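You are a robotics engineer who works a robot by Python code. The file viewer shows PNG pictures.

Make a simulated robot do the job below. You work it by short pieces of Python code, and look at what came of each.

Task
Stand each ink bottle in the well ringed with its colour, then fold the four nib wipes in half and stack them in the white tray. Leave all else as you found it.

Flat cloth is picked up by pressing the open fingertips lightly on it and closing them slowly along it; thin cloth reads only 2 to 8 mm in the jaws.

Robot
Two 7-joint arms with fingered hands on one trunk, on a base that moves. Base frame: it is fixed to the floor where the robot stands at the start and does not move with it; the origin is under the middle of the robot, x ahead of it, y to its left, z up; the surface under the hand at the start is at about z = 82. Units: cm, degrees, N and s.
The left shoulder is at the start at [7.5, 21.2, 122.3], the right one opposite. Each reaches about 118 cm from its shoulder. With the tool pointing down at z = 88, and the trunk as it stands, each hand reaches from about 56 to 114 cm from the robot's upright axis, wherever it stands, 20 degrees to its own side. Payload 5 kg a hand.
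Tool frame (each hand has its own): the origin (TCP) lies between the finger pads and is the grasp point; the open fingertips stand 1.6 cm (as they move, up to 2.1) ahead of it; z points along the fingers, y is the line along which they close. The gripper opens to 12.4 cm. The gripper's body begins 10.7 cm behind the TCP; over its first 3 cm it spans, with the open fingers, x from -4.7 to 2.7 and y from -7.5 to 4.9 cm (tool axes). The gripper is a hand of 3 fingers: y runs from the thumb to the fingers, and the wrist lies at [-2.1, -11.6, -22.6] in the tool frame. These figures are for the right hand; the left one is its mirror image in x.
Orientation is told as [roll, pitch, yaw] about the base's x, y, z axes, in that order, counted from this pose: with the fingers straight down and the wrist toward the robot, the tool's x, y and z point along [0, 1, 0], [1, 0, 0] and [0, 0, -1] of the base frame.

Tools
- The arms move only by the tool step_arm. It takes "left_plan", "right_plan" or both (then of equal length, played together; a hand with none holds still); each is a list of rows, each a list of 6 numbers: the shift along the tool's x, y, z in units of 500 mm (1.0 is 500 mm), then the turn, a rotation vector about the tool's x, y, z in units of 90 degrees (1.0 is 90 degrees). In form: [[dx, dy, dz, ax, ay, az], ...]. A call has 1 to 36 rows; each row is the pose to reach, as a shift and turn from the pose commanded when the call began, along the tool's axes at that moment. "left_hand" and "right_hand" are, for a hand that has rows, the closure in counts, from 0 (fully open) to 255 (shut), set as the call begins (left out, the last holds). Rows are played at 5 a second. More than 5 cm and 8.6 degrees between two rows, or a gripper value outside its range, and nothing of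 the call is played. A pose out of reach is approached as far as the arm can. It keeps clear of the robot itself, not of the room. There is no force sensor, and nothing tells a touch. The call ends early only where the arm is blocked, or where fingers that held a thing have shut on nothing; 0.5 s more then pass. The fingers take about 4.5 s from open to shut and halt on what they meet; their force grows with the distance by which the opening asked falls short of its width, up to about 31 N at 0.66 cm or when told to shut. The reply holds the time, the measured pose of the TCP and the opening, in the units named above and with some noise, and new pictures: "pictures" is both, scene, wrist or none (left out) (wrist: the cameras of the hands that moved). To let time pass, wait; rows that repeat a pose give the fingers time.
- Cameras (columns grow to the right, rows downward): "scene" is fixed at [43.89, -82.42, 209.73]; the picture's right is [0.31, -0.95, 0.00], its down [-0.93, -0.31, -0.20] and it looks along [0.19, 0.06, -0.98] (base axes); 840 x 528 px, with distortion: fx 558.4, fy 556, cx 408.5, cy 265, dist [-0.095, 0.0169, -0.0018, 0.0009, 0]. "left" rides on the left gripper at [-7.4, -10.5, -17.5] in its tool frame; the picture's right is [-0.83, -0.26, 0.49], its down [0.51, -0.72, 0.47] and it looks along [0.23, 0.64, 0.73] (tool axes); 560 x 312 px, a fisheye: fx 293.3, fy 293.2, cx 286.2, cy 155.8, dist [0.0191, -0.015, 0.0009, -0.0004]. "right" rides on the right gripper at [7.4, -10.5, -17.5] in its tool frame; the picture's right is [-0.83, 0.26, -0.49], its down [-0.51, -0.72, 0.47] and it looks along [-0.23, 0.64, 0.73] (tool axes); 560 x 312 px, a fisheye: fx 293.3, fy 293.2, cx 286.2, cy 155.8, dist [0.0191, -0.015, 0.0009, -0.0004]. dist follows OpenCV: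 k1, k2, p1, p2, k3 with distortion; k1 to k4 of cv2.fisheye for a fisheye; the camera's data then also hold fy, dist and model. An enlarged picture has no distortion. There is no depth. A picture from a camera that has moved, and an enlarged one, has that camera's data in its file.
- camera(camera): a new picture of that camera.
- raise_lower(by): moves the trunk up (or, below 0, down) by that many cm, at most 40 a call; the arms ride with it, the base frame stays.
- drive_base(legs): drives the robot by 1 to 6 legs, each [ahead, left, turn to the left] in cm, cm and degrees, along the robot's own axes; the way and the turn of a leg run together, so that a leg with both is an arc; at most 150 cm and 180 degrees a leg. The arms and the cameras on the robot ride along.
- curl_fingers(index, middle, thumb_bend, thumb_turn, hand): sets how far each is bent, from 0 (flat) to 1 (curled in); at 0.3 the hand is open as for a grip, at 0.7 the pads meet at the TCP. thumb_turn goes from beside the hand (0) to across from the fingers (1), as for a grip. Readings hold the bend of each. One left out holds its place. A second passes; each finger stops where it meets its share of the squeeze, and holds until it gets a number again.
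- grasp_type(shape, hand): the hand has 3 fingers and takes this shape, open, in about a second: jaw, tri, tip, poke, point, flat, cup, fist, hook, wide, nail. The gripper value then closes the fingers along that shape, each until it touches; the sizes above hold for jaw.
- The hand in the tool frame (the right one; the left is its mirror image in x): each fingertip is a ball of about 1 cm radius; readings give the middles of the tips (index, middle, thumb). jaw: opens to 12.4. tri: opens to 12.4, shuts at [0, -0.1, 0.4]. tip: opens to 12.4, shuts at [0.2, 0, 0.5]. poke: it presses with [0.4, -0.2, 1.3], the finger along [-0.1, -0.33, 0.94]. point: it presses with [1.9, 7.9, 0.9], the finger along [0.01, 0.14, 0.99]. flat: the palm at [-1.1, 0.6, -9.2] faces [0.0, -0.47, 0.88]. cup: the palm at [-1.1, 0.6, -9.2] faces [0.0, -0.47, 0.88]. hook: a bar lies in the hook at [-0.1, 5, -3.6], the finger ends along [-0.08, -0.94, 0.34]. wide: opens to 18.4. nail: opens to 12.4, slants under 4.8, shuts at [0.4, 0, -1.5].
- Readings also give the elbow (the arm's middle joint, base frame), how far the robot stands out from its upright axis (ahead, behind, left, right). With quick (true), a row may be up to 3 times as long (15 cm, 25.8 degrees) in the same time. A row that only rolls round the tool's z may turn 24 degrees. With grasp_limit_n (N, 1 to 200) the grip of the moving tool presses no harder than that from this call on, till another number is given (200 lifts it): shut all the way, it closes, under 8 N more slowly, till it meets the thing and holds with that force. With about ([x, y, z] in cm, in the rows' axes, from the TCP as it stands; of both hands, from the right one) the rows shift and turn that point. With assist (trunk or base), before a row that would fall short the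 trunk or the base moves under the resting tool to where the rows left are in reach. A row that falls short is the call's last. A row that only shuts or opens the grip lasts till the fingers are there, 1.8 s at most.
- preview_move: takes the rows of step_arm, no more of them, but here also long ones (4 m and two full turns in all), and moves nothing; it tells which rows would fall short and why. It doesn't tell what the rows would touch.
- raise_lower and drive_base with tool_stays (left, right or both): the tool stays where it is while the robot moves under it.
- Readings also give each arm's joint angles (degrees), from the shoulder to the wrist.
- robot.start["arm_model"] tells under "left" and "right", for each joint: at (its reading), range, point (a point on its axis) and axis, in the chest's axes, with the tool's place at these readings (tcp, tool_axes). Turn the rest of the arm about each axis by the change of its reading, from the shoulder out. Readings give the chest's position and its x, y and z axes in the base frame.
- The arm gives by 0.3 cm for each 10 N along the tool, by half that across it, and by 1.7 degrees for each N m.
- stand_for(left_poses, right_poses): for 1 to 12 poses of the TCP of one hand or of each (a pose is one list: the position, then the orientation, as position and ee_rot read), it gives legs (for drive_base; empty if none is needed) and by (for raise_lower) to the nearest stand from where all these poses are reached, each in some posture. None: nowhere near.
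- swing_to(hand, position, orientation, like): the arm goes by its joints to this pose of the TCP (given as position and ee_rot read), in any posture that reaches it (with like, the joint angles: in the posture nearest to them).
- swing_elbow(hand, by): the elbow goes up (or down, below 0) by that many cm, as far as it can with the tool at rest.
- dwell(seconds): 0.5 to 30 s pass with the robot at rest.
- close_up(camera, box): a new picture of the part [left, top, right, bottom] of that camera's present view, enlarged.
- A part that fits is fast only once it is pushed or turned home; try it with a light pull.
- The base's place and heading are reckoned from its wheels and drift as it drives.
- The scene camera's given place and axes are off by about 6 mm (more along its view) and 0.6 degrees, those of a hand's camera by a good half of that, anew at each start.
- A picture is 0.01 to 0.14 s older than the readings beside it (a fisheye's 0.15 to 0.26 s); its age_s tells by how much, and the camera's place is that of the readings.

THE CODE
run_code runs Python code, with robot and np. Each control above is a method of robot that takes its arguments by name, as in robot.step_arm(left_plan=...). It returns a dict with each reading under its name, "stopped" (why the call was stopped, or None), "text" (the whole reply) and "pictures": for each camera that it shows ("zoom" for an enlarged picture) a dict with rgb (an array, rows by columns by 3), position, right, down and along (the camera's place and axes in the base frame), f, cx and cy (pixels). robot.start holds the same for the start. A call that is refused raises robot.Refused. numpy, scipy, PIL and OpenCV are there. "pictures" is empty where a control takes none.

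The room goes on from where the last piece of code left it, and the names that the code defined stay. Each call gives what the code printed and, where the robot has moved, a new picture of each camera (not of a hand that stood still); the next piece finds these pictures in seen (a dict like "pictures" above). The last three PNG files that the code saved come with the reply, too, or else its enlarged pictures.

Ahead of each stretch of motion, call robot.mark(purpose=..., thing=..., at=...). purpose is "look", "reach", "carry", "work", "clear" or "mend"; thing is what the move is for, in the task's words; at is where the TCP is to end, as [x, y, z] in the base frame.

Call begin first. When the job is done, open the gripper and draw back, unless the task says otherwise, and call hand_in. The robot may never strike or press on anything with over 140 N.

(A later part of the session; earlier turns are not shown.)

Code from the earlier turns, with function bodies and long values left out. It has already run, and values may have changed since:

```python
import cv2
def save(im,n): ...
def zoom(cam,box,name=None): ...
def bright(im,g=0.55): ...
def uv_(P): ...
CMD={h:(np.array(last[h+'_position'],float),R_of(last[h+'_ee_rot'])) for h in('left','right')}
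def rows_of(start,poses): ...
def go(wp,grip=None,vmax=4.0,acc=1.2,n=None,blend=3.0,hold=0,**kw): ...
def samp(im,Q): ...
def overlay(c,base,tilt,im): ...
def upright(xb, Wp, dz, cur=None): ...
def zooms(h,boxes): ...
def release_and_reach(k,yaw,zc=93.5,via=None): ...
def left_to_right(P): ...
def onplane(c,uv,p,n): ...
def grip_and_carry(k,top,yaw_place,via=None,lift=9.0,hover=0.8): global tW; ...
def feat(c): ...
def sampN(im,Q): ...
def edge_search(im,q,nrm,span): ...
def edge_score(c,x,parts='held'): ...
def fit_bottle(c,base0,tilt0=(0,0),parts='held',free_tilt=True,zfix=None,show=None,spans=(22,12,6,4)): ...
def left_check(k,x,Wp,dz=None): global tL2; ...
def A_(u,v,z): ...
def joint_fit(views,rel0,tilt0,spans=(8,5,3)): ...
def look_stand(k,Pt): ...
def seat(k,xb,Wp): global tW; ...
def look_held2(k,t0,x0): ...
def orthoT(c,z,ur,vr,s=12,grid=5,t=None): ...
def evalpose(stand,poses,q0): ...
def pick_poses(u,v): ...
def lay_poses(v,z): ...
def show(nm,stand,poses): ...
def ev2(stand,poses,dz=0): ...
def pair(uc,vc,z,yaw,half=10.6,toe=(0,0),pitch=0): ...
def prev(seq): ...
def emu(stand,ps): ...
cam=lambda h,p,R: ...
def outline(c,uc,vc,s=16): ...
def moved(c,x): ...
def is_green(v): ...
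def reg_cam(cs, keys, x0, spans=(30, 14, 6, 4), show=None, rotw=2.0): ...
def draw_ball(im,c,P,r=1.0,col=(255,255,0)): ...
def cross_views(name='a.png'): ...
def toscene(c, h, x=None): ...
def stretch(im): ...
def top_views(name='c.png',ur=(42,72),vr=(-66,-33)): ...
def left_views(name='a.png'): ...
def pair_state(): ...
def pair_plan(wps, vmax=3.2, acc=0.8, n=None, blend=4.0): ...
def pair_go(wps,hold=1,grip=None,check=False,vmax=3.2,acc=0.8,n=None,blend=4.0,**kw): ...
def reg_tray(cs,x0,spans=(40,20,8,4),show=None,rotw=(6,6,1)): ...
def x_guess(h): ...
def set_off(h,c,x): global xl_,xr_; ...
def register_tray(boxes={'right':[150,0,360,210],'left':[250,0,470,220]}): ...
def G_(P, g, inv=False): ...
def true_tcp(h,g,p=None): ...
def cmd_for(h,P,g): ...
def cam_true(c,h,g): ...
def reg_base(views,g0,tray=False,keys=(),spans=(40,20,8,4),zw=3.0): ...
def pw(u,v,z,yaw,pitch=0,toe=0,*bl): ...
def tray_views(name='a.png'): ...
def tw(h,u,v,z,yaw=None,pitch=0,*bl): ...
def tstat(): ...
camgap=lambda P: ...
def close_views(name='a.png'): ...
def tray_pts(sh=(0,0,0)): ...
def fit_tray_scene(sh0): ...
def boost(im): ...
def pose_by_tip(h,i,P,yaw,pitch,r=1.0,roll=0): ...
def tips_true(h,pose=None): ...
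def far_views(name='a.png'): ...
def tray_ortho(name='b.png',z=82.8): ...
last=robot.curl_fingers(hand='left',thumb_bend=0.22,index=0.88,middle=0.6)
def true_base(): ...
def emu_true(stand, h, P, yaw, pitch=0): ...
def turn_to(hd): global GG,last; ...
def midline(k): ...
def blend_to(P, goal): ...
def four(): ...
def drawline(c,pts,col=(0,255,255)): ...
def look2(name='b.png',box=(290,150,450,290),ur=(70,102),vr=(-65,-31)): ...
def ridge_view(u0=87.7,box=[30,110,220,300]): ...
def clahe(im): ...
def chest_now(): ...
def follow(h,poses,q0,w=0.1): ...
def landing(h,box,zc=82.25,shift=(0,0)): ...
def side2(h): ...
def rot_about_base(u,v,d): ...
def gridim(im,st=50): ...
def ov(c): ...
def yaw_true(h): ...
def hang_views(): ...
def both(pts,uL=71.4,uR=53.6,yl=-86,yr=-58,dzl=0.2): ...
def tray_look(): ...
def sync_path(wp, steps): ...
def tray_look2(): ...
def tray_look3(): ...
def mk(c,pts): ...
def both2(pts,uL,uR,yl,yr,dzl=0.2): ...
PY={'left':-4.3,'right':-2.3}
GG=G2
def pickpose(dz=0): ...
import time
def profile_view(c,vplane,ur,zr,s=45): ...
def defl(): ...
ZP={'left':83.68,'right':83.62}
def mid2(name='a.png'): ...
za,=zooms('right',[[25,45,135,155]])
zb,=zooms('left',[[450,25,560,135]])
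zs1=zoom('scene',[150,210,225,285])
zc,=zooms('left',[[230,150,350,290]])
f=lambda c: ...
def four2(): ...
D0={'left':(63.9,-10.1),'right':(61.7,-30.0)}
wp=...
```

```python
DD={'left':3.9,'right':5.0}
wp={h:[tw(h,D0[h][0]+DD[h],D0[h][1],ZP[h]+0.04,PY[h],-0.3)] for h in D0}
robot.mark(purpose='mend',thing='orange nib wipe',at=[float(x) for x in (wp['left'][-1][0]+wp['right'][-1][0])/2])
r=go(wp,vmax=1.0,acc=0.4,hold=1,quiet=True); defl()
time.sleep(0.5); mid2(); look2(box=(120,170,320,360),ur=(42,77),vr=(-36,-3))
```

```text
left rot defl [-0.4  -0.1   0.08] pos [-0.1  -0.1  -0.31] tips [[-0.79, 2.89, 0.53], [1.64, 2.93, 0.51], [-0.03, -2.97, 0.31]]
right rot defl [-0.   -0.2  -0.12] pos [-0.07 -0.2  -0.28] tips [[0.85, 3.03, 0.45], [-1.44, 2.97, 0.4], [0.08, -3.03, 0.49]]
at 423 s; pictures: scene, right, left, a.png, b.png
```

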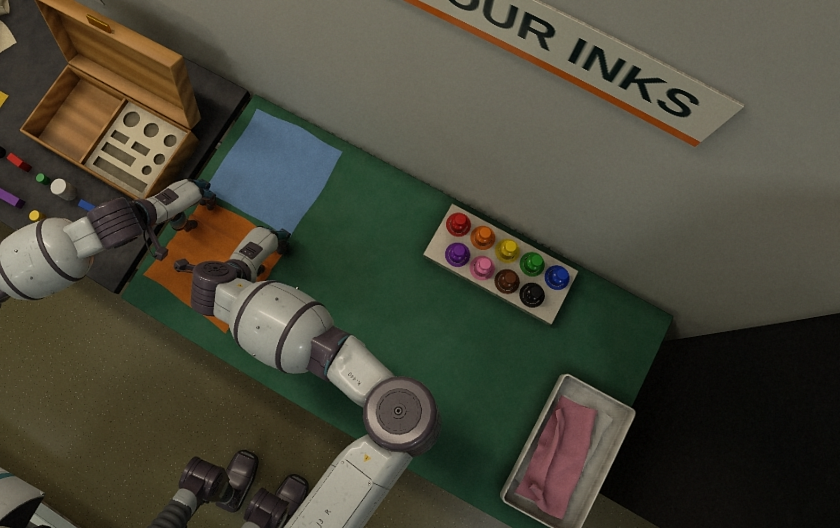

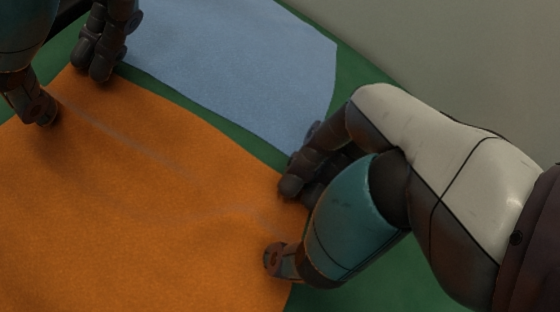

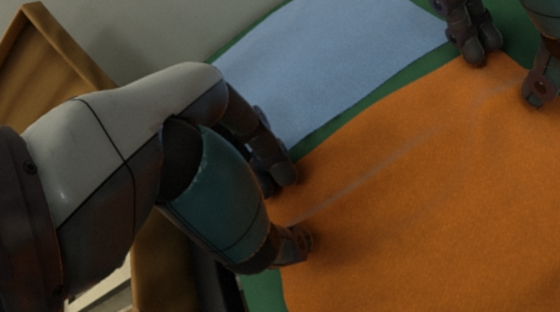

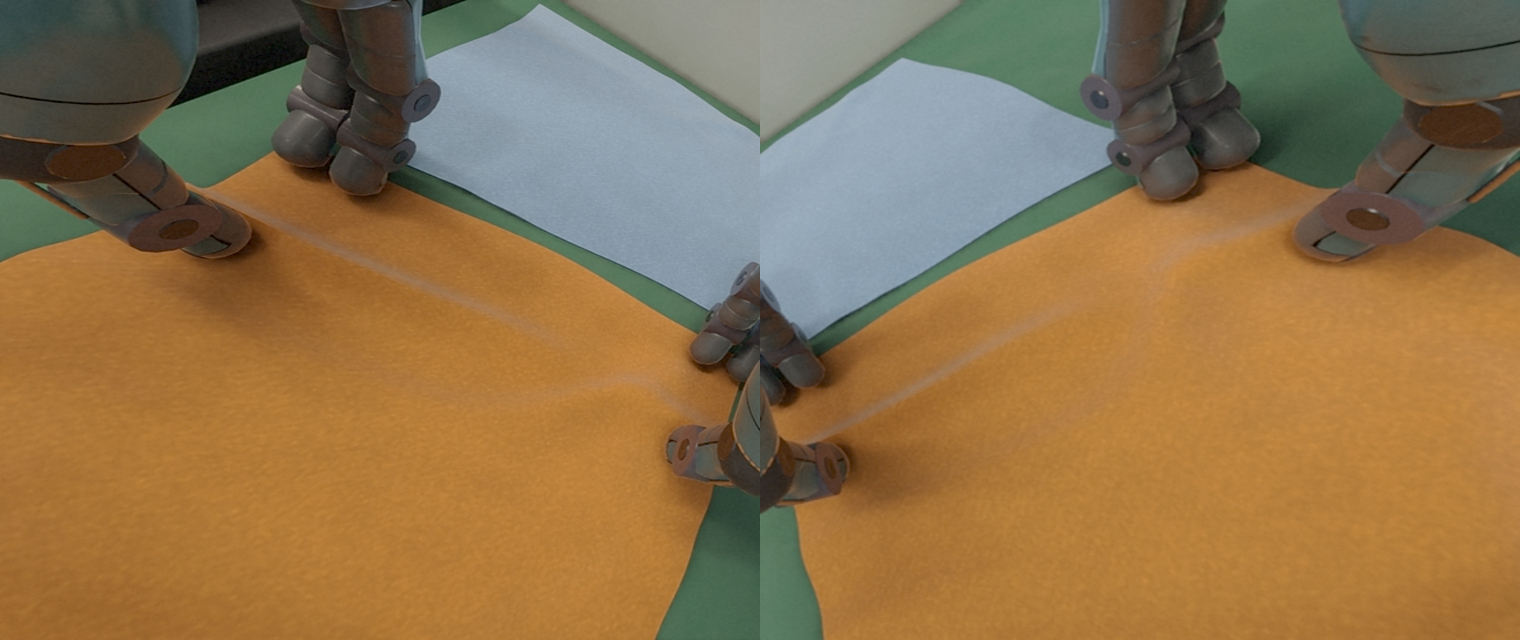

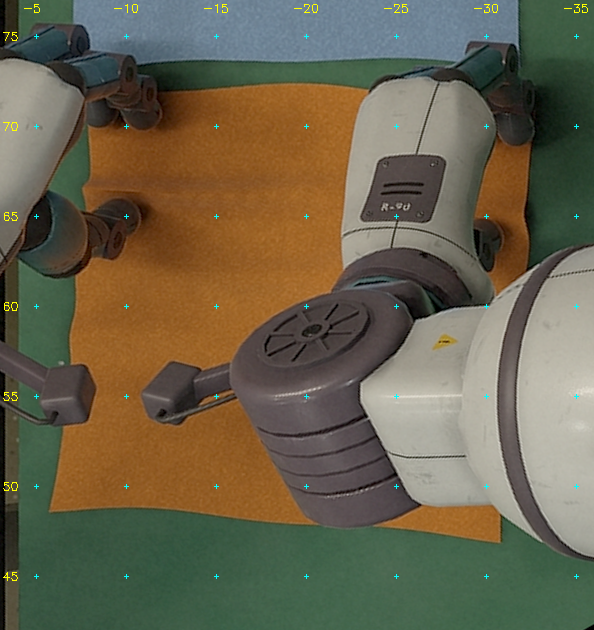

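```python
PICK={'left':(60.6,-9.85),'right':(59.35,-29.75)}; PP={'left':-0.45,'right':-0.4}; ZP={'left':83.72,'right':83.66}
wp={h:[(CMD[h][0]+[0,0,2.2],CMD[h][1],1.1),tw(h,*PICK[h],85.9,PY[h],PP[h],1.1),tw(h,*PICK[h],ZP[h],PY[h],PP[h])] for h in PICK}
robot.mark(purpose='reach',thing='orange nib wipe',at=[float(x) for x in (wp['left'][-1][0]+wp['right'][-1][0])/2])
r=go(wp,vmax=1.8,acc=0.5,hold=2,quiet=True); defl()
mid2(); look2(box=(120,170,320,360),ur=(42,77),vr=(-36,-3))
```

```text
STOPPED time_s: 424.7
left_position: [64.94, -23.25, 85.37]
left_ee_rot: [0.0, -0.4, -15.2]
left_grip_width: 4.01
left_shape: jaw
left_bend: [0.57, 0.57, 0.57, 1.0]
left_fingertips: [[-0.79, 2.89, 0.53], [1.57, 3.04, 0.49], [-0.01, -3.09, 0.4]]
left_joint angles: [70.8, 60.1, -49.9, 111.4, 47.4, -64.0, 37.0]
left_elbow: [22.19, 12.5, 105.29]
right_position: [60.08, -42.12, 85.49]
right_ee_rot: [-0.1, -0.6, -13.0]
right_grip_width: 4.17
right_shape: jaw
right_bend: [0.57, 0.57, 0.56, 1.0]
right_fingertips: [[0.85, 3.03, 0.45], [-1.44, 2.97, 0.4], [-0.02, -3.1, 0.3]]
right_joint angles: [113.9, 18.0, -104.0, 105.8, 44.3, -83.3, 103.3]
right_elbow: [39.6, -83.6, 118.79]
left joints allow a turn about the tool's z of: [200.0, -130.0]
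right joints allow a turn about the tool's z of: [90.0, -70.0]
trunk travel left (down, up): [-42.4, 13.9]
robot x, y, heading: [-10.79, -45.68, -5.8]
stands out: [81.0, 26.0, 71.0, 40.0]
chest position: [-5.0, -46.35, 123.89]
chest axes: [[0.8788, -0.0874, -0.4692], [0.0991, 0.9951, 0.0001], [0.4669, -0.0466, 0.8831]]
stopped in row 4 (right hand): the held thing left the tool; the commanded pose is now the measured one
left rot defl [0. 0. 0.] pos [0. 0. 0.] tips [[-0.79, 2.89, 0.53], [1.57, 3.04, 0.49], [-0.01, -3.09, 0.4]]
right rot defl [0. 0. 0.] pos [0. 0. 0.] tips [[0.85, 3.03, 0.45], [-1.44, 2.97, 0.4], [-0.02, -3.1, 0.3]]
at 425 s; pictures: scene, right, left, a.png, b.png
```

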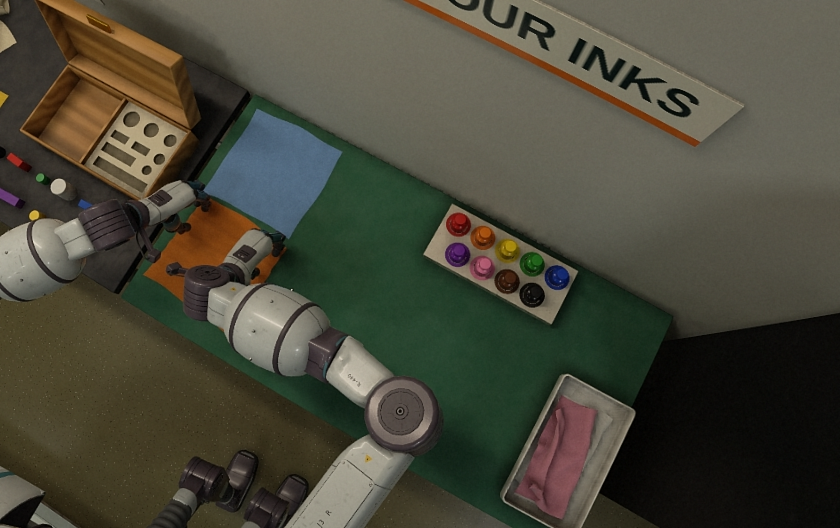

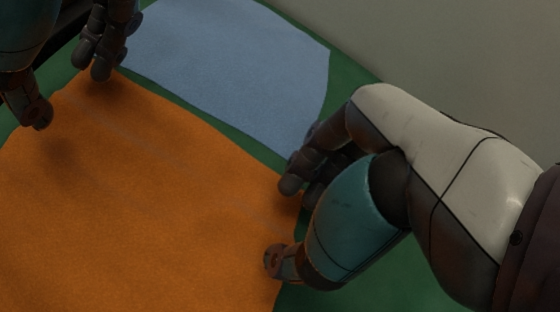

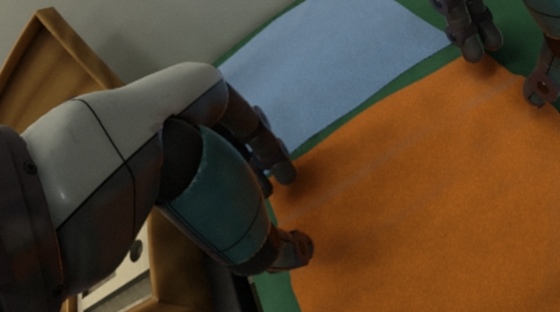

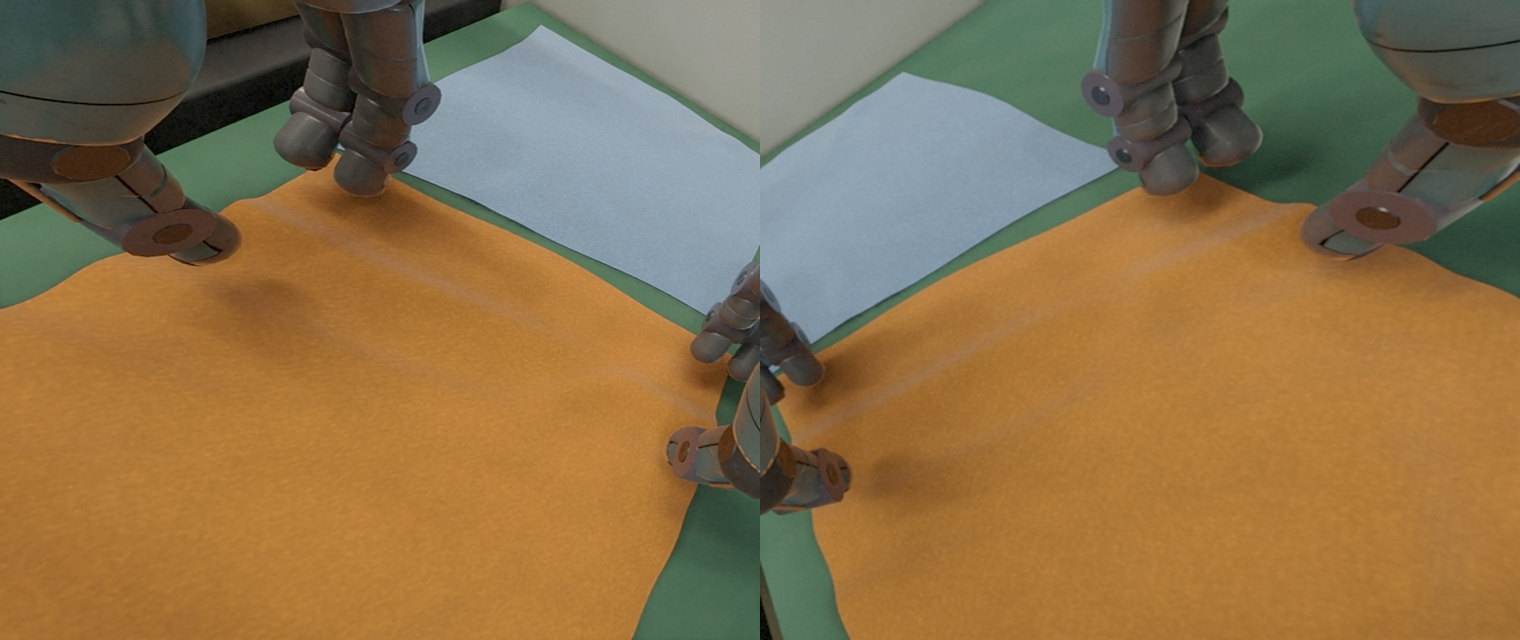

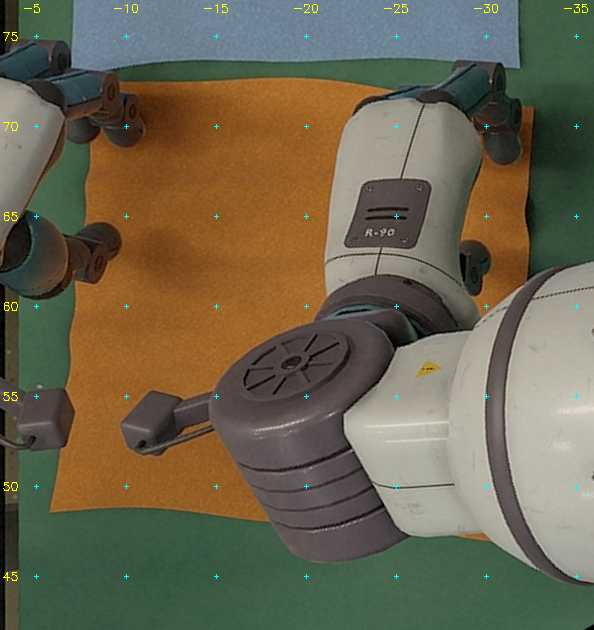

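```python
PICK={'left':(60.5,-9.85),'right':(59.2,-29.75)}
wp={h:[tw(h,*PICK[h],85.6,PY[h],PP[h],1.2),tw(h,*PICK[h],ZP[h],PY[h],PP[h])] for h in PICK}
robot.mark(purpose='reach',thing='orange nib wipe',at=[float(x) for x in (wp['left'][-1][0]+wp['right'][-1][0])/2])
r=go(wp,vmax=1.8,acc=0.5,hold=2,quiet=True); defl()
four2(); mid2()
```

```text
left rot defl [ 0.05 -0.    0.08] pos [ 0.05 -0.08 -0.27] tips [[-0.81, 2.98, 0.56], [1.5, 3.1, 0.44], [0.01, -3.17, 0.28]]
right rot defl [-0.1  -0.1  -0.12] pos [ 0.06 -0.06 -0.28] tips [[0.85, 3.03, 0.45], [-1.44, 2.97, 0.4], [0.01, -3.03, 0.45]]
at 427 s; pictures: scene, right, left, b.png, a.png
```

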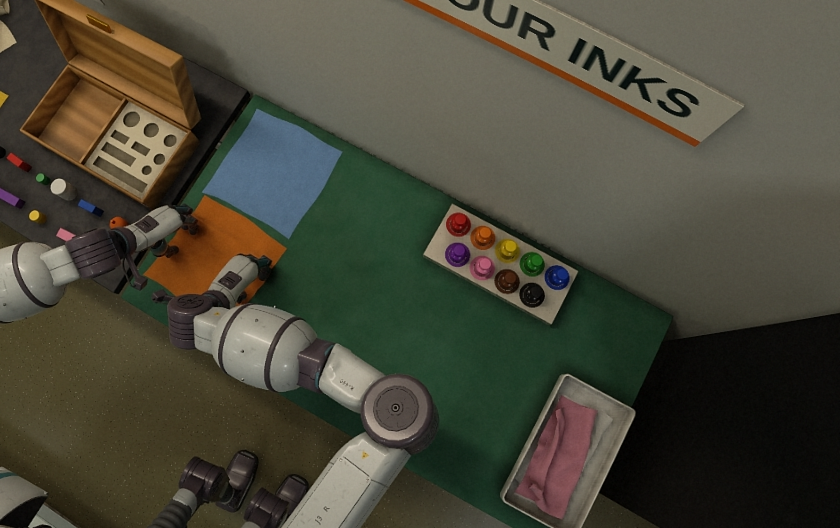

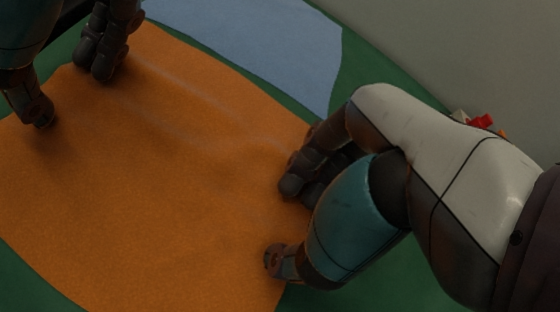

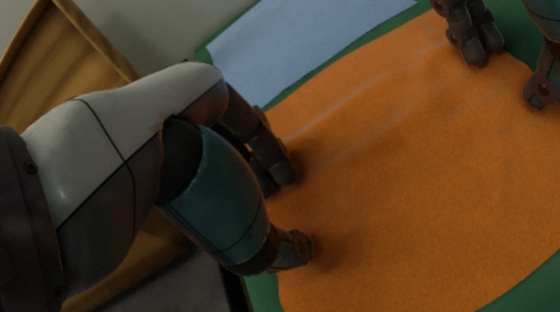

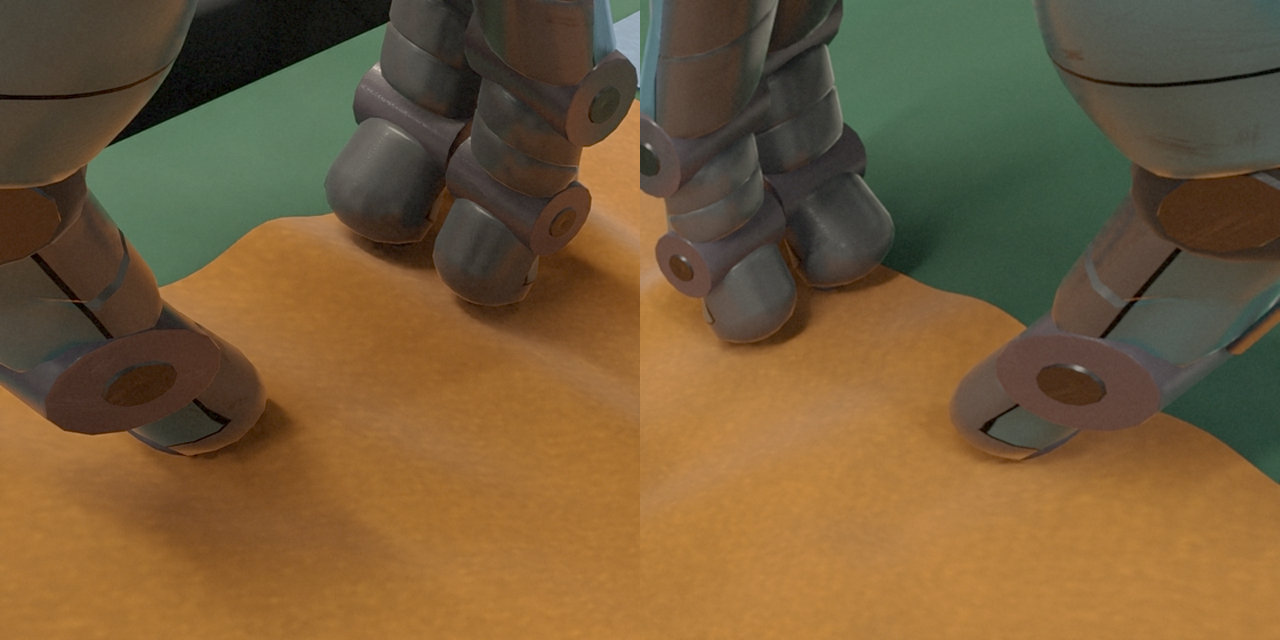

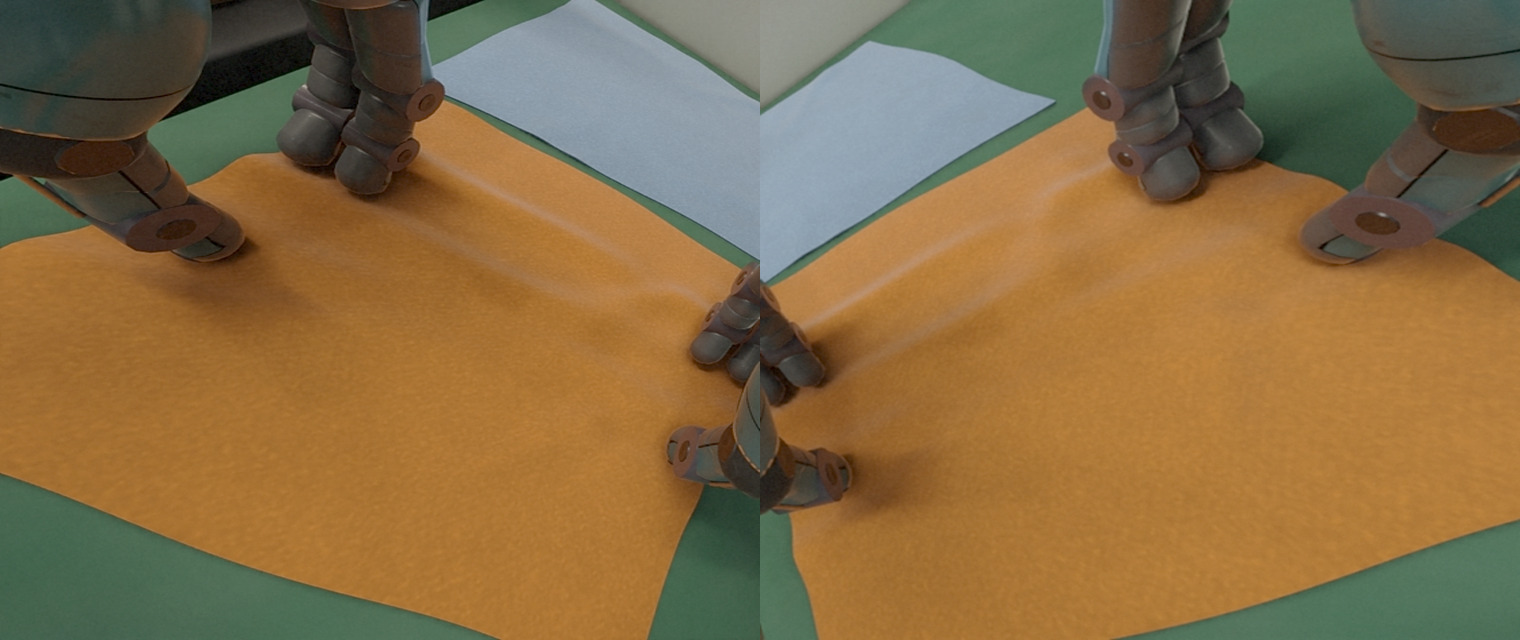

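```python
robot.mark(purpose='work',thing='orange nib wipe',at=[float(x) for x in (CMD['left'][0]+CMD['right'][0])/2])
ZP={'left':83.68,'right':83.62}
for g in (184,196):
    r=go(pickpose(),grip={'left':g,'right':g},n=1,hold=1,grasp_limit_n=22,quiet=True)
defl(); time.sleep(0.6)
four2(); mid2()
```

```text
left rot defl [-0.05 -0.1   0.08] pos [-0.    0.01 -0.35] tips [[-0.79, 2.59, 0.52], [1.65, 2.47, 0.41], [0.02, -2.52, 0.23]]
right rot defl [-0.3  -0.1  -0.12] pos [ 0.03 -0.03 -0.35] tips [[0.87, 2.42, 0.57], [-1.48, 2.37, 0.5], [0.09, -2.73, 0.39]]
at 430 s; pictures: scene, right, left, b.png, a.png
```

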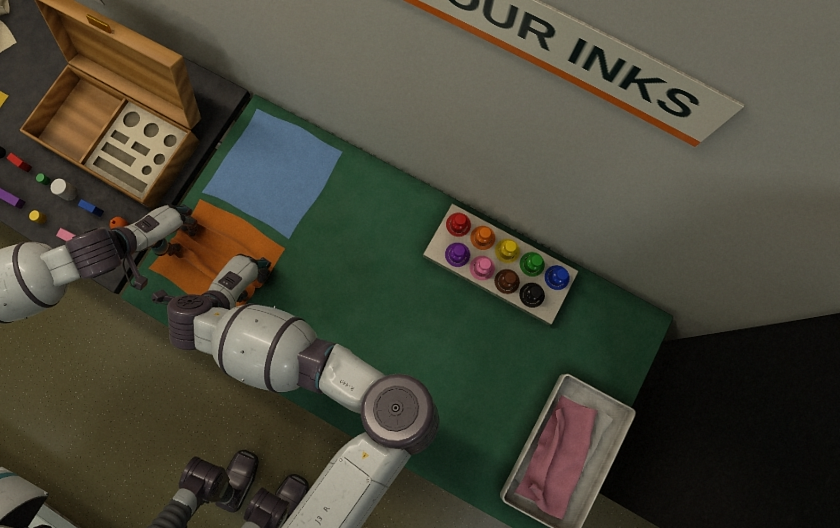

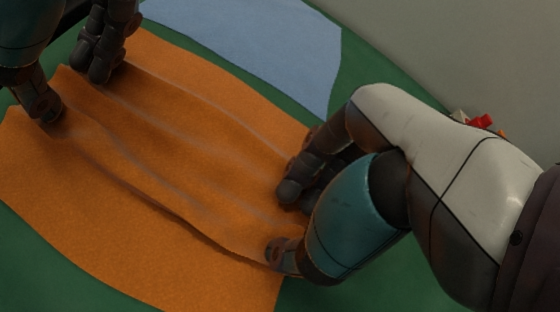

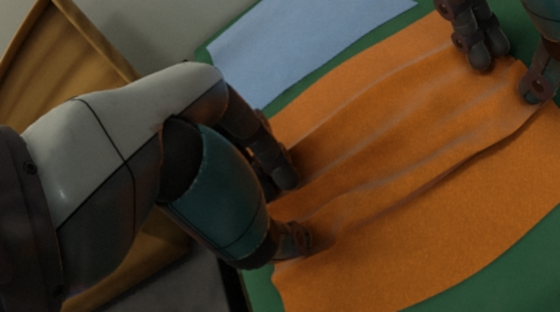

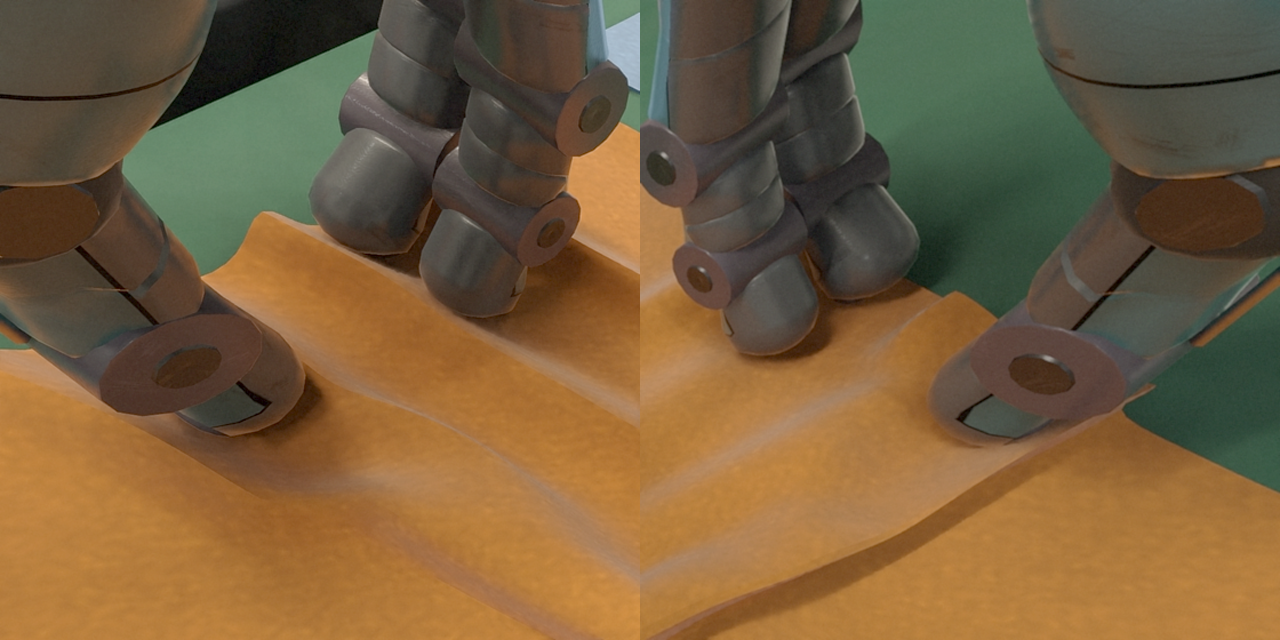

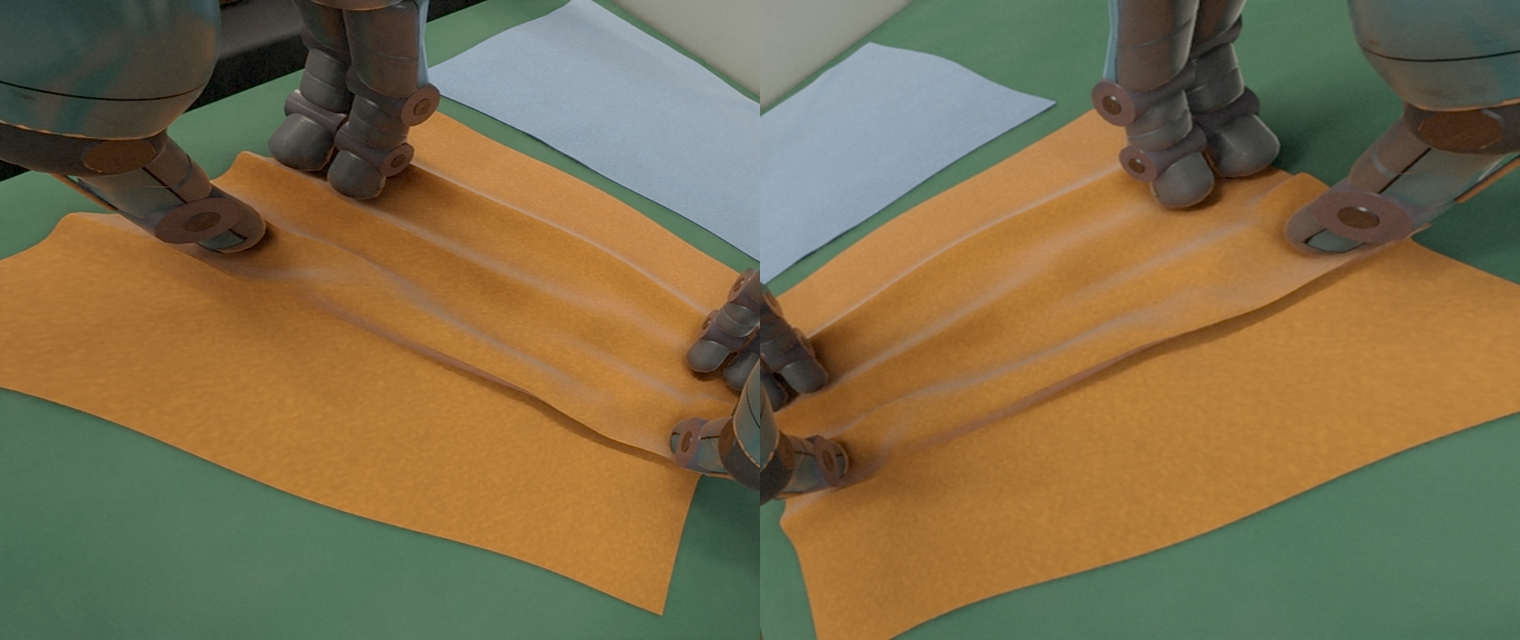

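```python
look2(box=(120,170,320,360),ur=(42,77),vr=(-36,-3))
zs1=zoom('scene',[150,195,225,270]); zs2=zoom('scene',[220,240,295,315]); zc,=zooms('left',[[230,150,350,290]]); zd,=zooms('right',[[220,160,340,300]])
f=lambda c:cv2.resize(bright(c['rgb'],.6),(600,600),interpolation=cv2.INTER_CUBIC)
save(np.vstack([np.hstack([f(zs1),f(zs2)]),np.hstack([f(zc),f(zd)])]),'a.png')
```

```text
at 430 s; pictures: b.png, a.png
```

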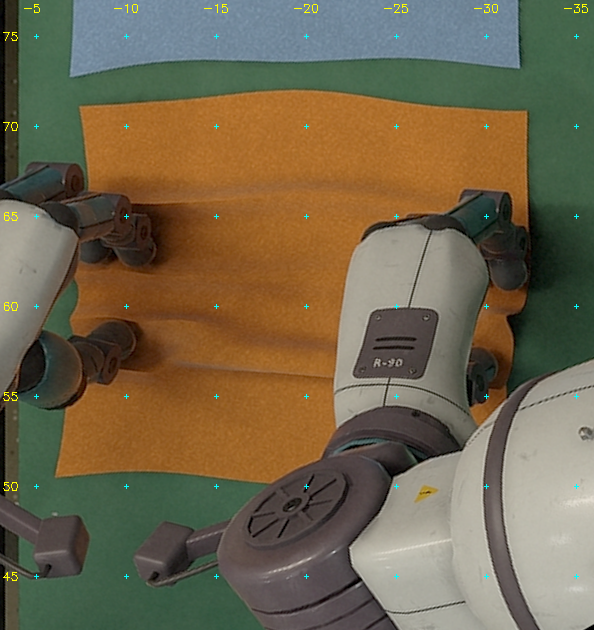

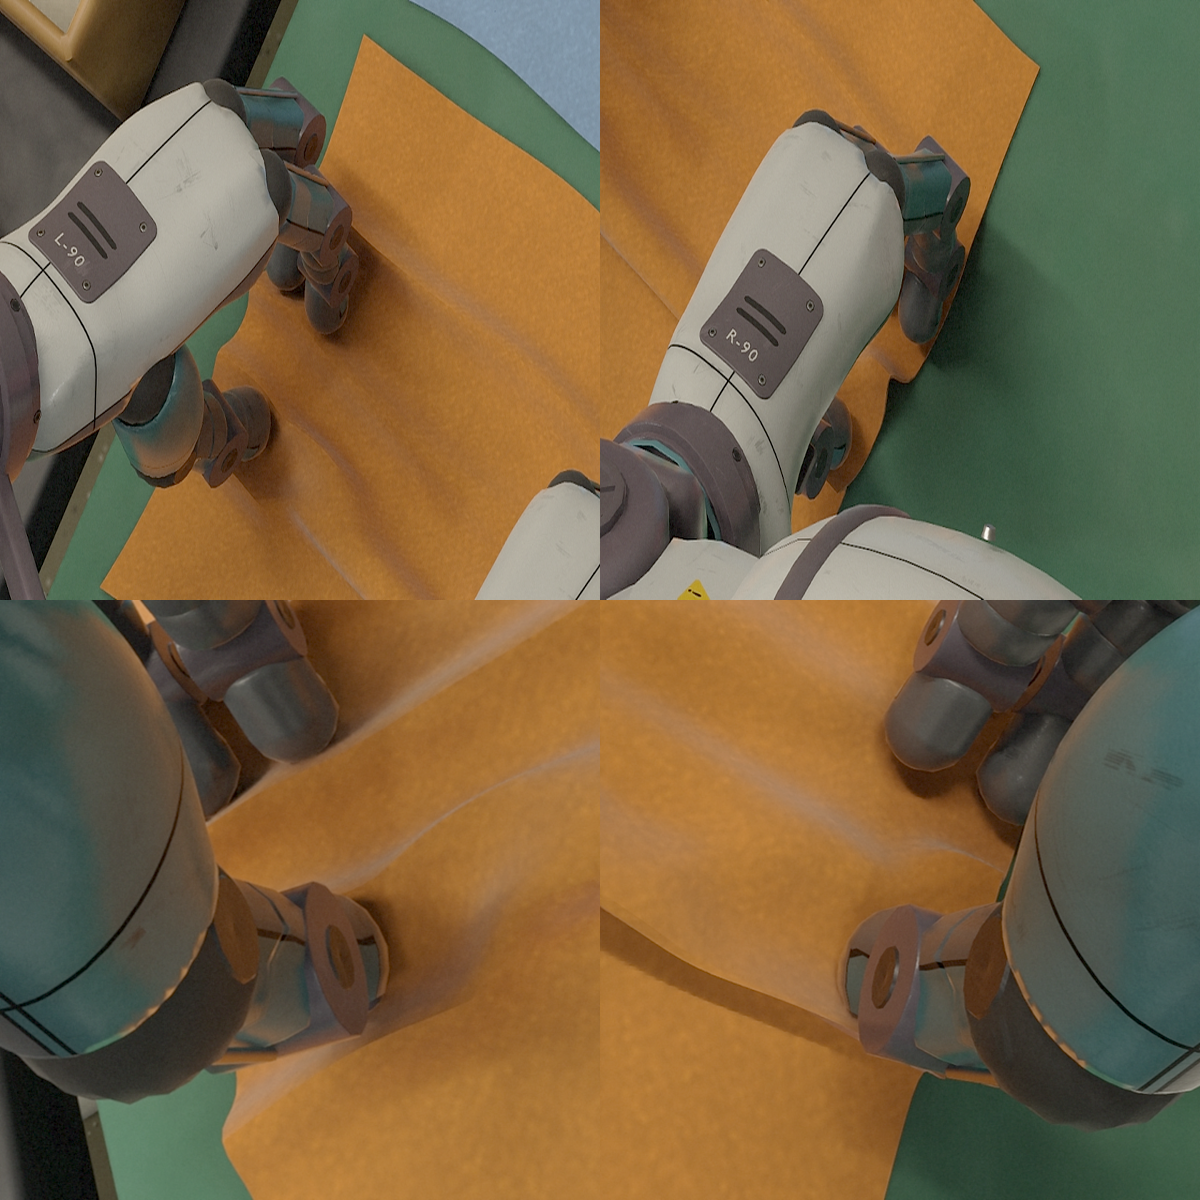

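```python
ZP={'left':83.66,'right':83.62}
r=go(pickpose(),grip={'left':255,'right':255},n=1,hold=5,grasp_limit_n=16,quiet=True); defl()
print({k:last[k] for k in last if 'bend' in k or 'width' in k})
time.sleep(0.6)
four2(); mid2()
```

```text
left rot defl [-0.05 -0.1   0.08] pos [-0.05 -0.07 -0.42] tips [[-1.03, 0.05, 0.43], [1.5, 0.4, 0.48], [0.03, -1.12, 0.33]]
right rot defl [-0.   -0.1  -0.22] pos [ 0.04 -0.26 -0.25] tips [[1.03, 0.08, 0.43], [-1.62, 0.03, 0.24], [0.03, -1.62, 0.34]]
{'left_grip_width': 0.0, 'left_bend': [0.71, 0.71, 0.7, 1.0], 'right_grip_width': 0.06, 'right_bend': [0.71, 0.72, 0.65, 1.0]}
at 433 s; pictures: scene, right, left, b.png, a.png
```

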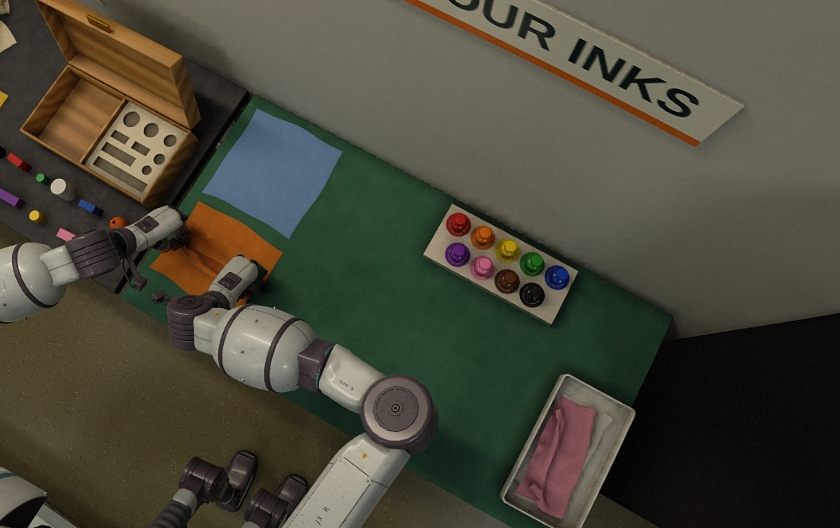

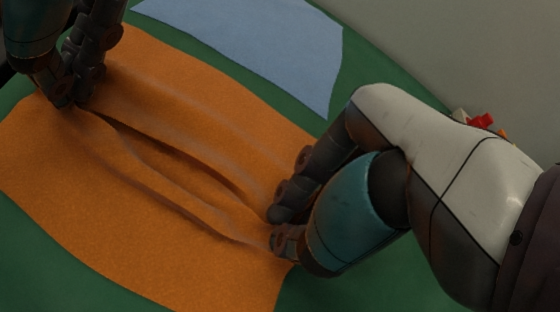

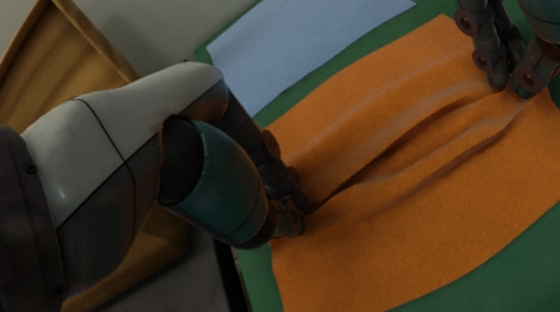

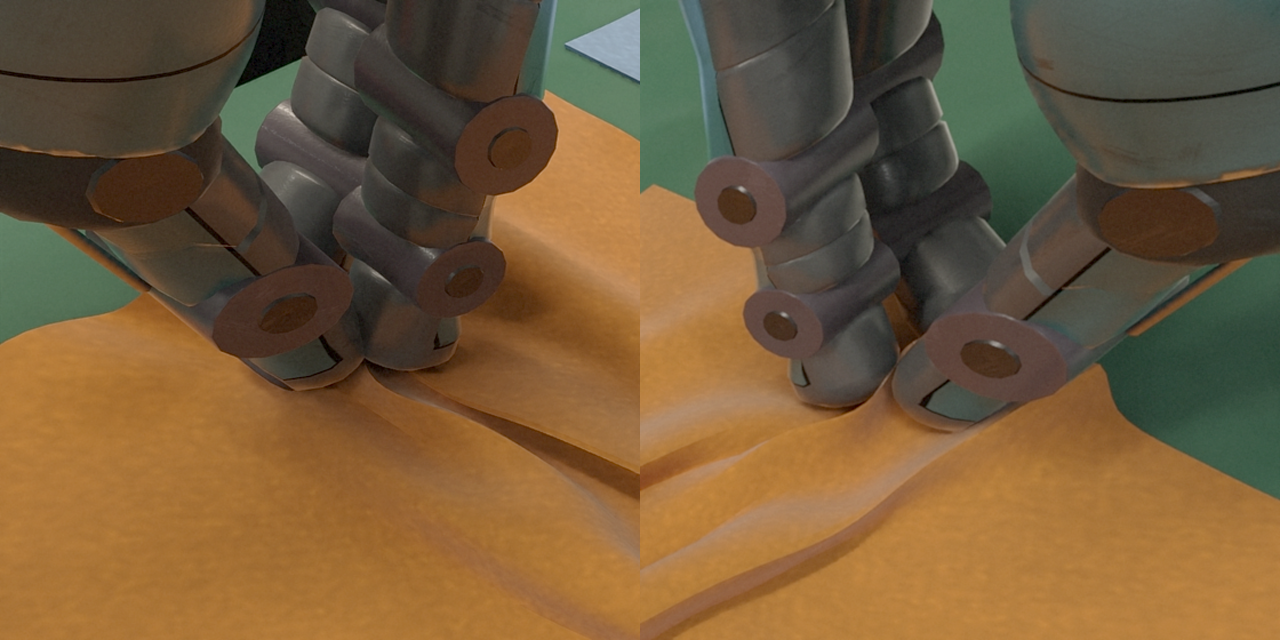

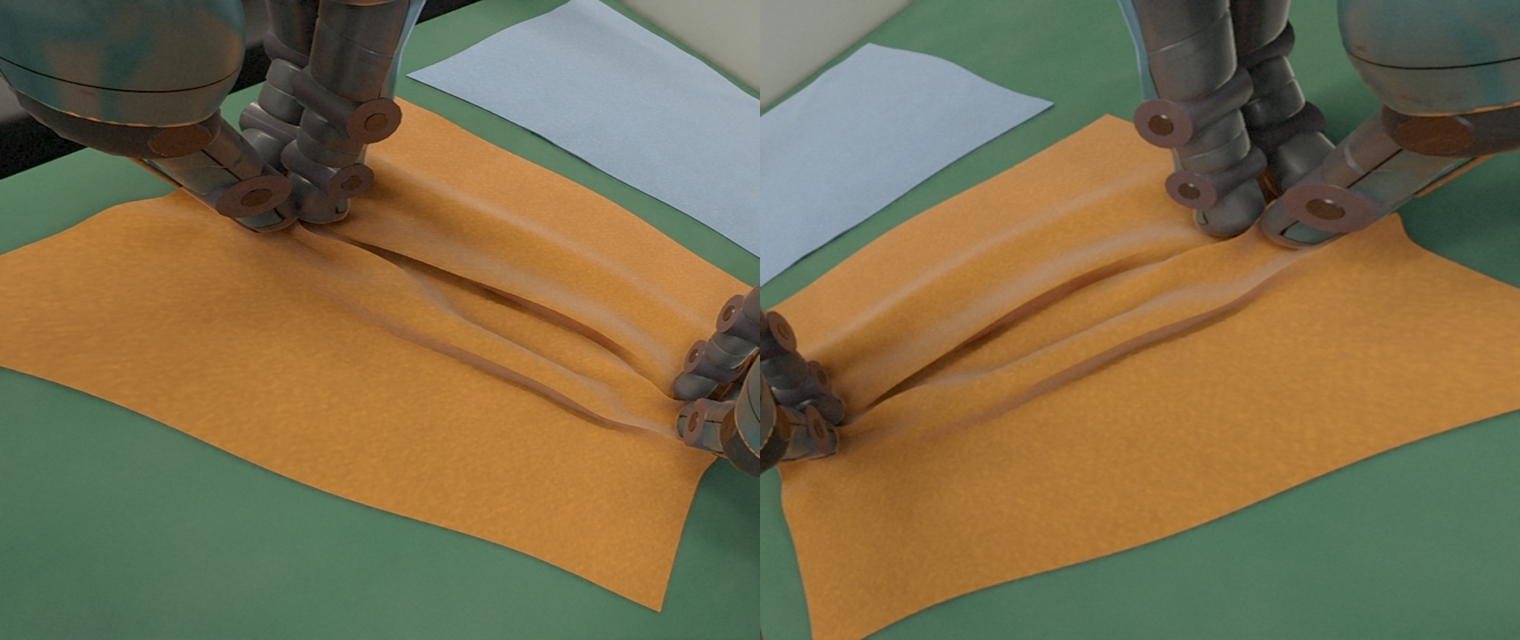

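```python
robot.mark(purpose='carry',thing='orange nib wipe',at=[float(x) for x in (CMD['left'][0]+CMD['right'][0])/2+[0,0,2.9]])
r=go(pickpose(2.9),vmax=0.7,acc=0.3,hold=1,quiet=True); defl()
print({k:last[k] for k in last if 'bend' in k or 'width' in k})
time.sleep(0.6)
four2(); mid2()
```

```text
left rot defl [ 0.05 -0.1   0.08] pos [ 0.   -0.05 -0.04] tips [[-1.03, 0.05, 0.43], [1.5, 0.4, 0.48], [0.04, -1.06, 0.31]]
right rot defl [-0.2  -0.2  -0.12] pos [-0.02 -0.04 -0.03] tips [[1.08, 0.16, 0.4], [-1.62, 0.03, 0.24], [-0.1, -1.49, 0.28]]
{'left_grip_width': 0.0, 'left_bend': [0.71, 0.71, 0.7, 1.0], 'right_grip_width': 0.01, 'right_bend': [0.71, 0.72, 0.66, 1.0]}
at 434 s; pictures: scene, right, left, b.png, a.png
```

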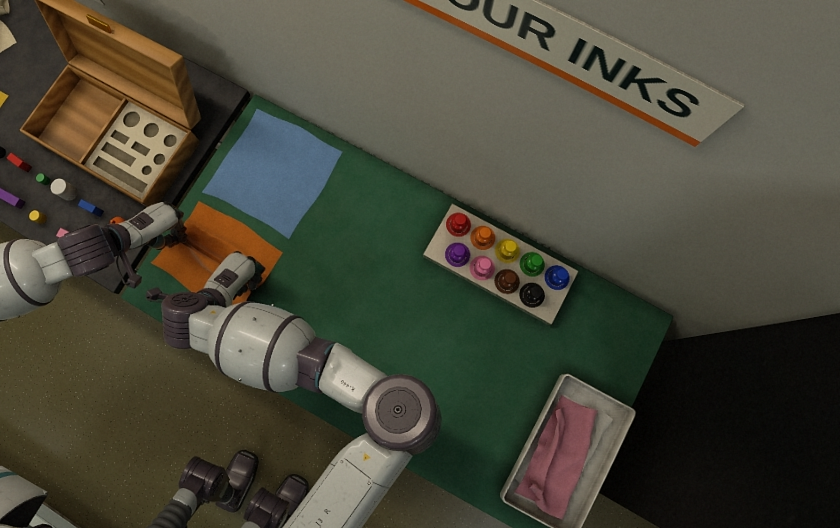

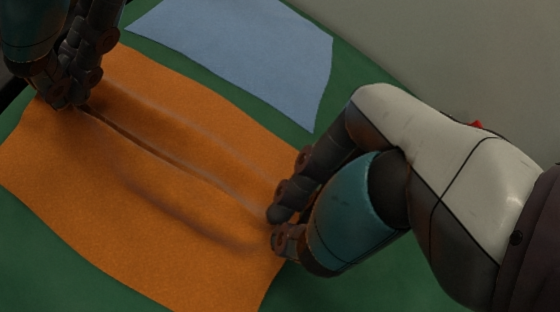

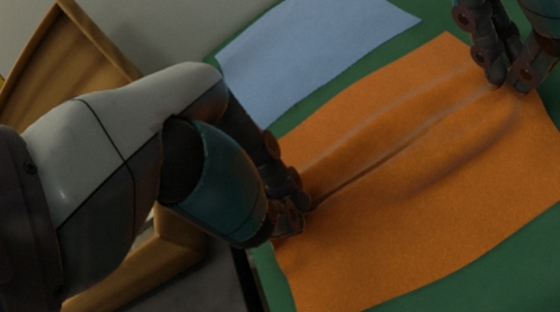

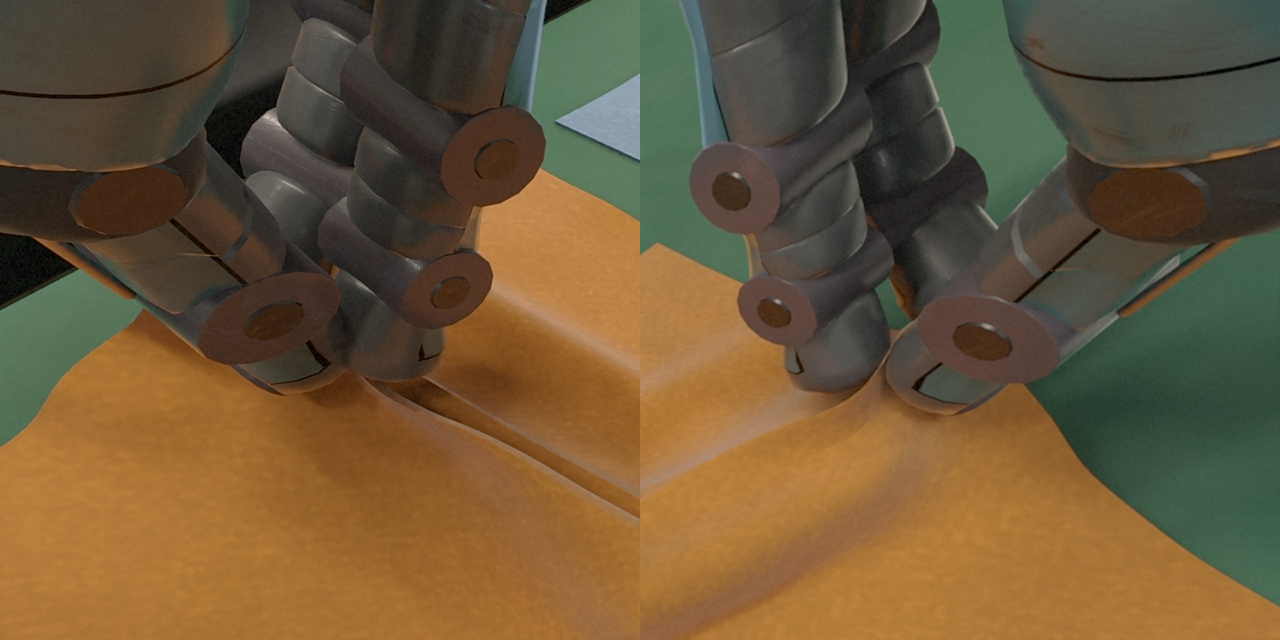

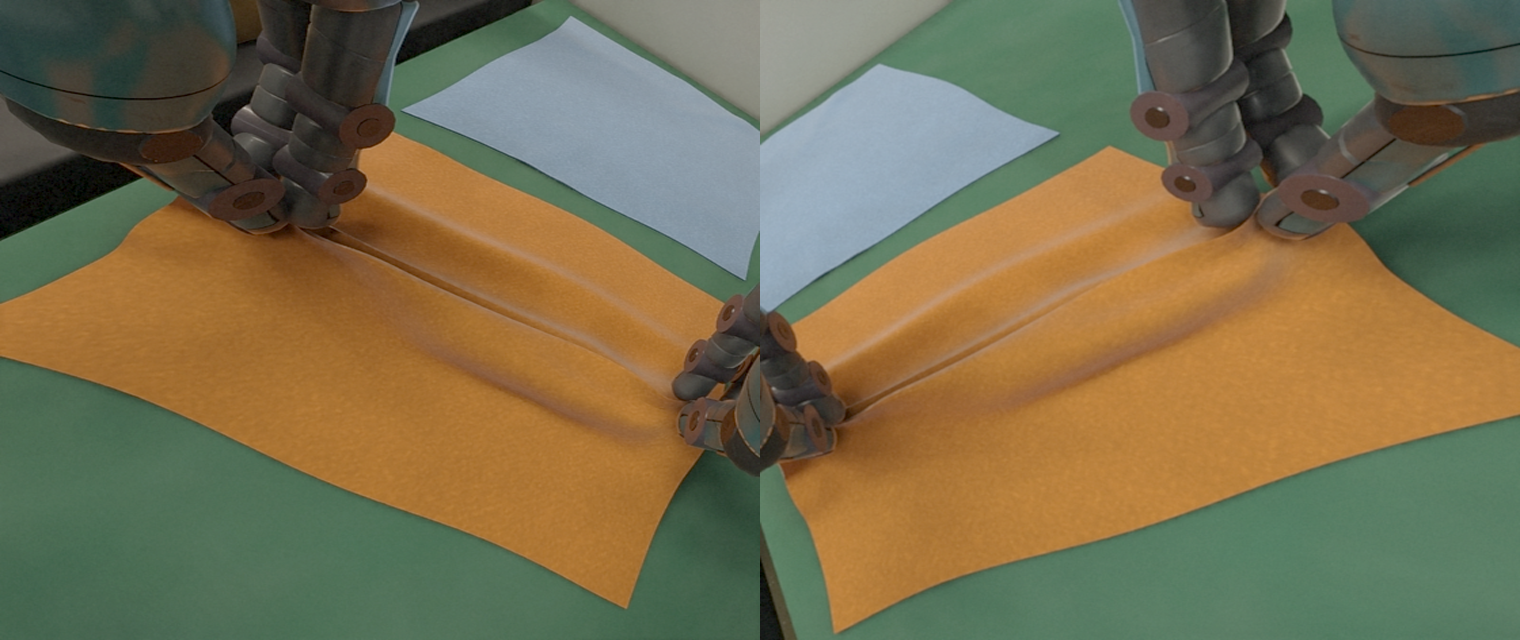

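```python
(bu,bv),hd=true_base(); print(bu,bv,hd)
dturn=hd+50
cu,cv_=rot_about_base(57.5,-93,dturn); print(cu,cv_)
c0_,y0=pair_state(); print(c0_,y0)
ctrue=(uv_(true_tcp('left',GG))+uv_(true_tcp('right',GG)))/2; print(ctrue)
wps=[pw(ctrue[0],ctrue[1],98.0,y0+GG[2],0,0,3.0),pw(cu,cv_,99.0,-90+dturn,0,2)]
P=pair_plan(wps,vmax=2.2,acc=0.5); print(len(P['left']),camgap(P))
print(robot.preview_move(**{h+'_plan':rows_of(CMD[h],P[h]) for h in P})['text'][:600])
```

```text
-3.636618733517712 -46.591650643193226 5.024560158812707
69.43533582094831 -23.098875205178476
[ 61.6  -19.7   86.17] -3.5682109273101985
[ 59.8  -19.81  86.58]
19 5.146069415046978
every row is in reach
left fingertips at the last pose, as now bent (base frame): [[71.7, -30.2, 98.3], [73.7, -28.7, 98.2], [71.7, -28.7, 98.3]]
right fingertips at the last pose, as now bent (base frame): [[59.2, -42.5, 98.3], [57.3, -44.2, 98.5], [57.2, -42.1, 98.4]]
at 434 s; pictures: scene
```

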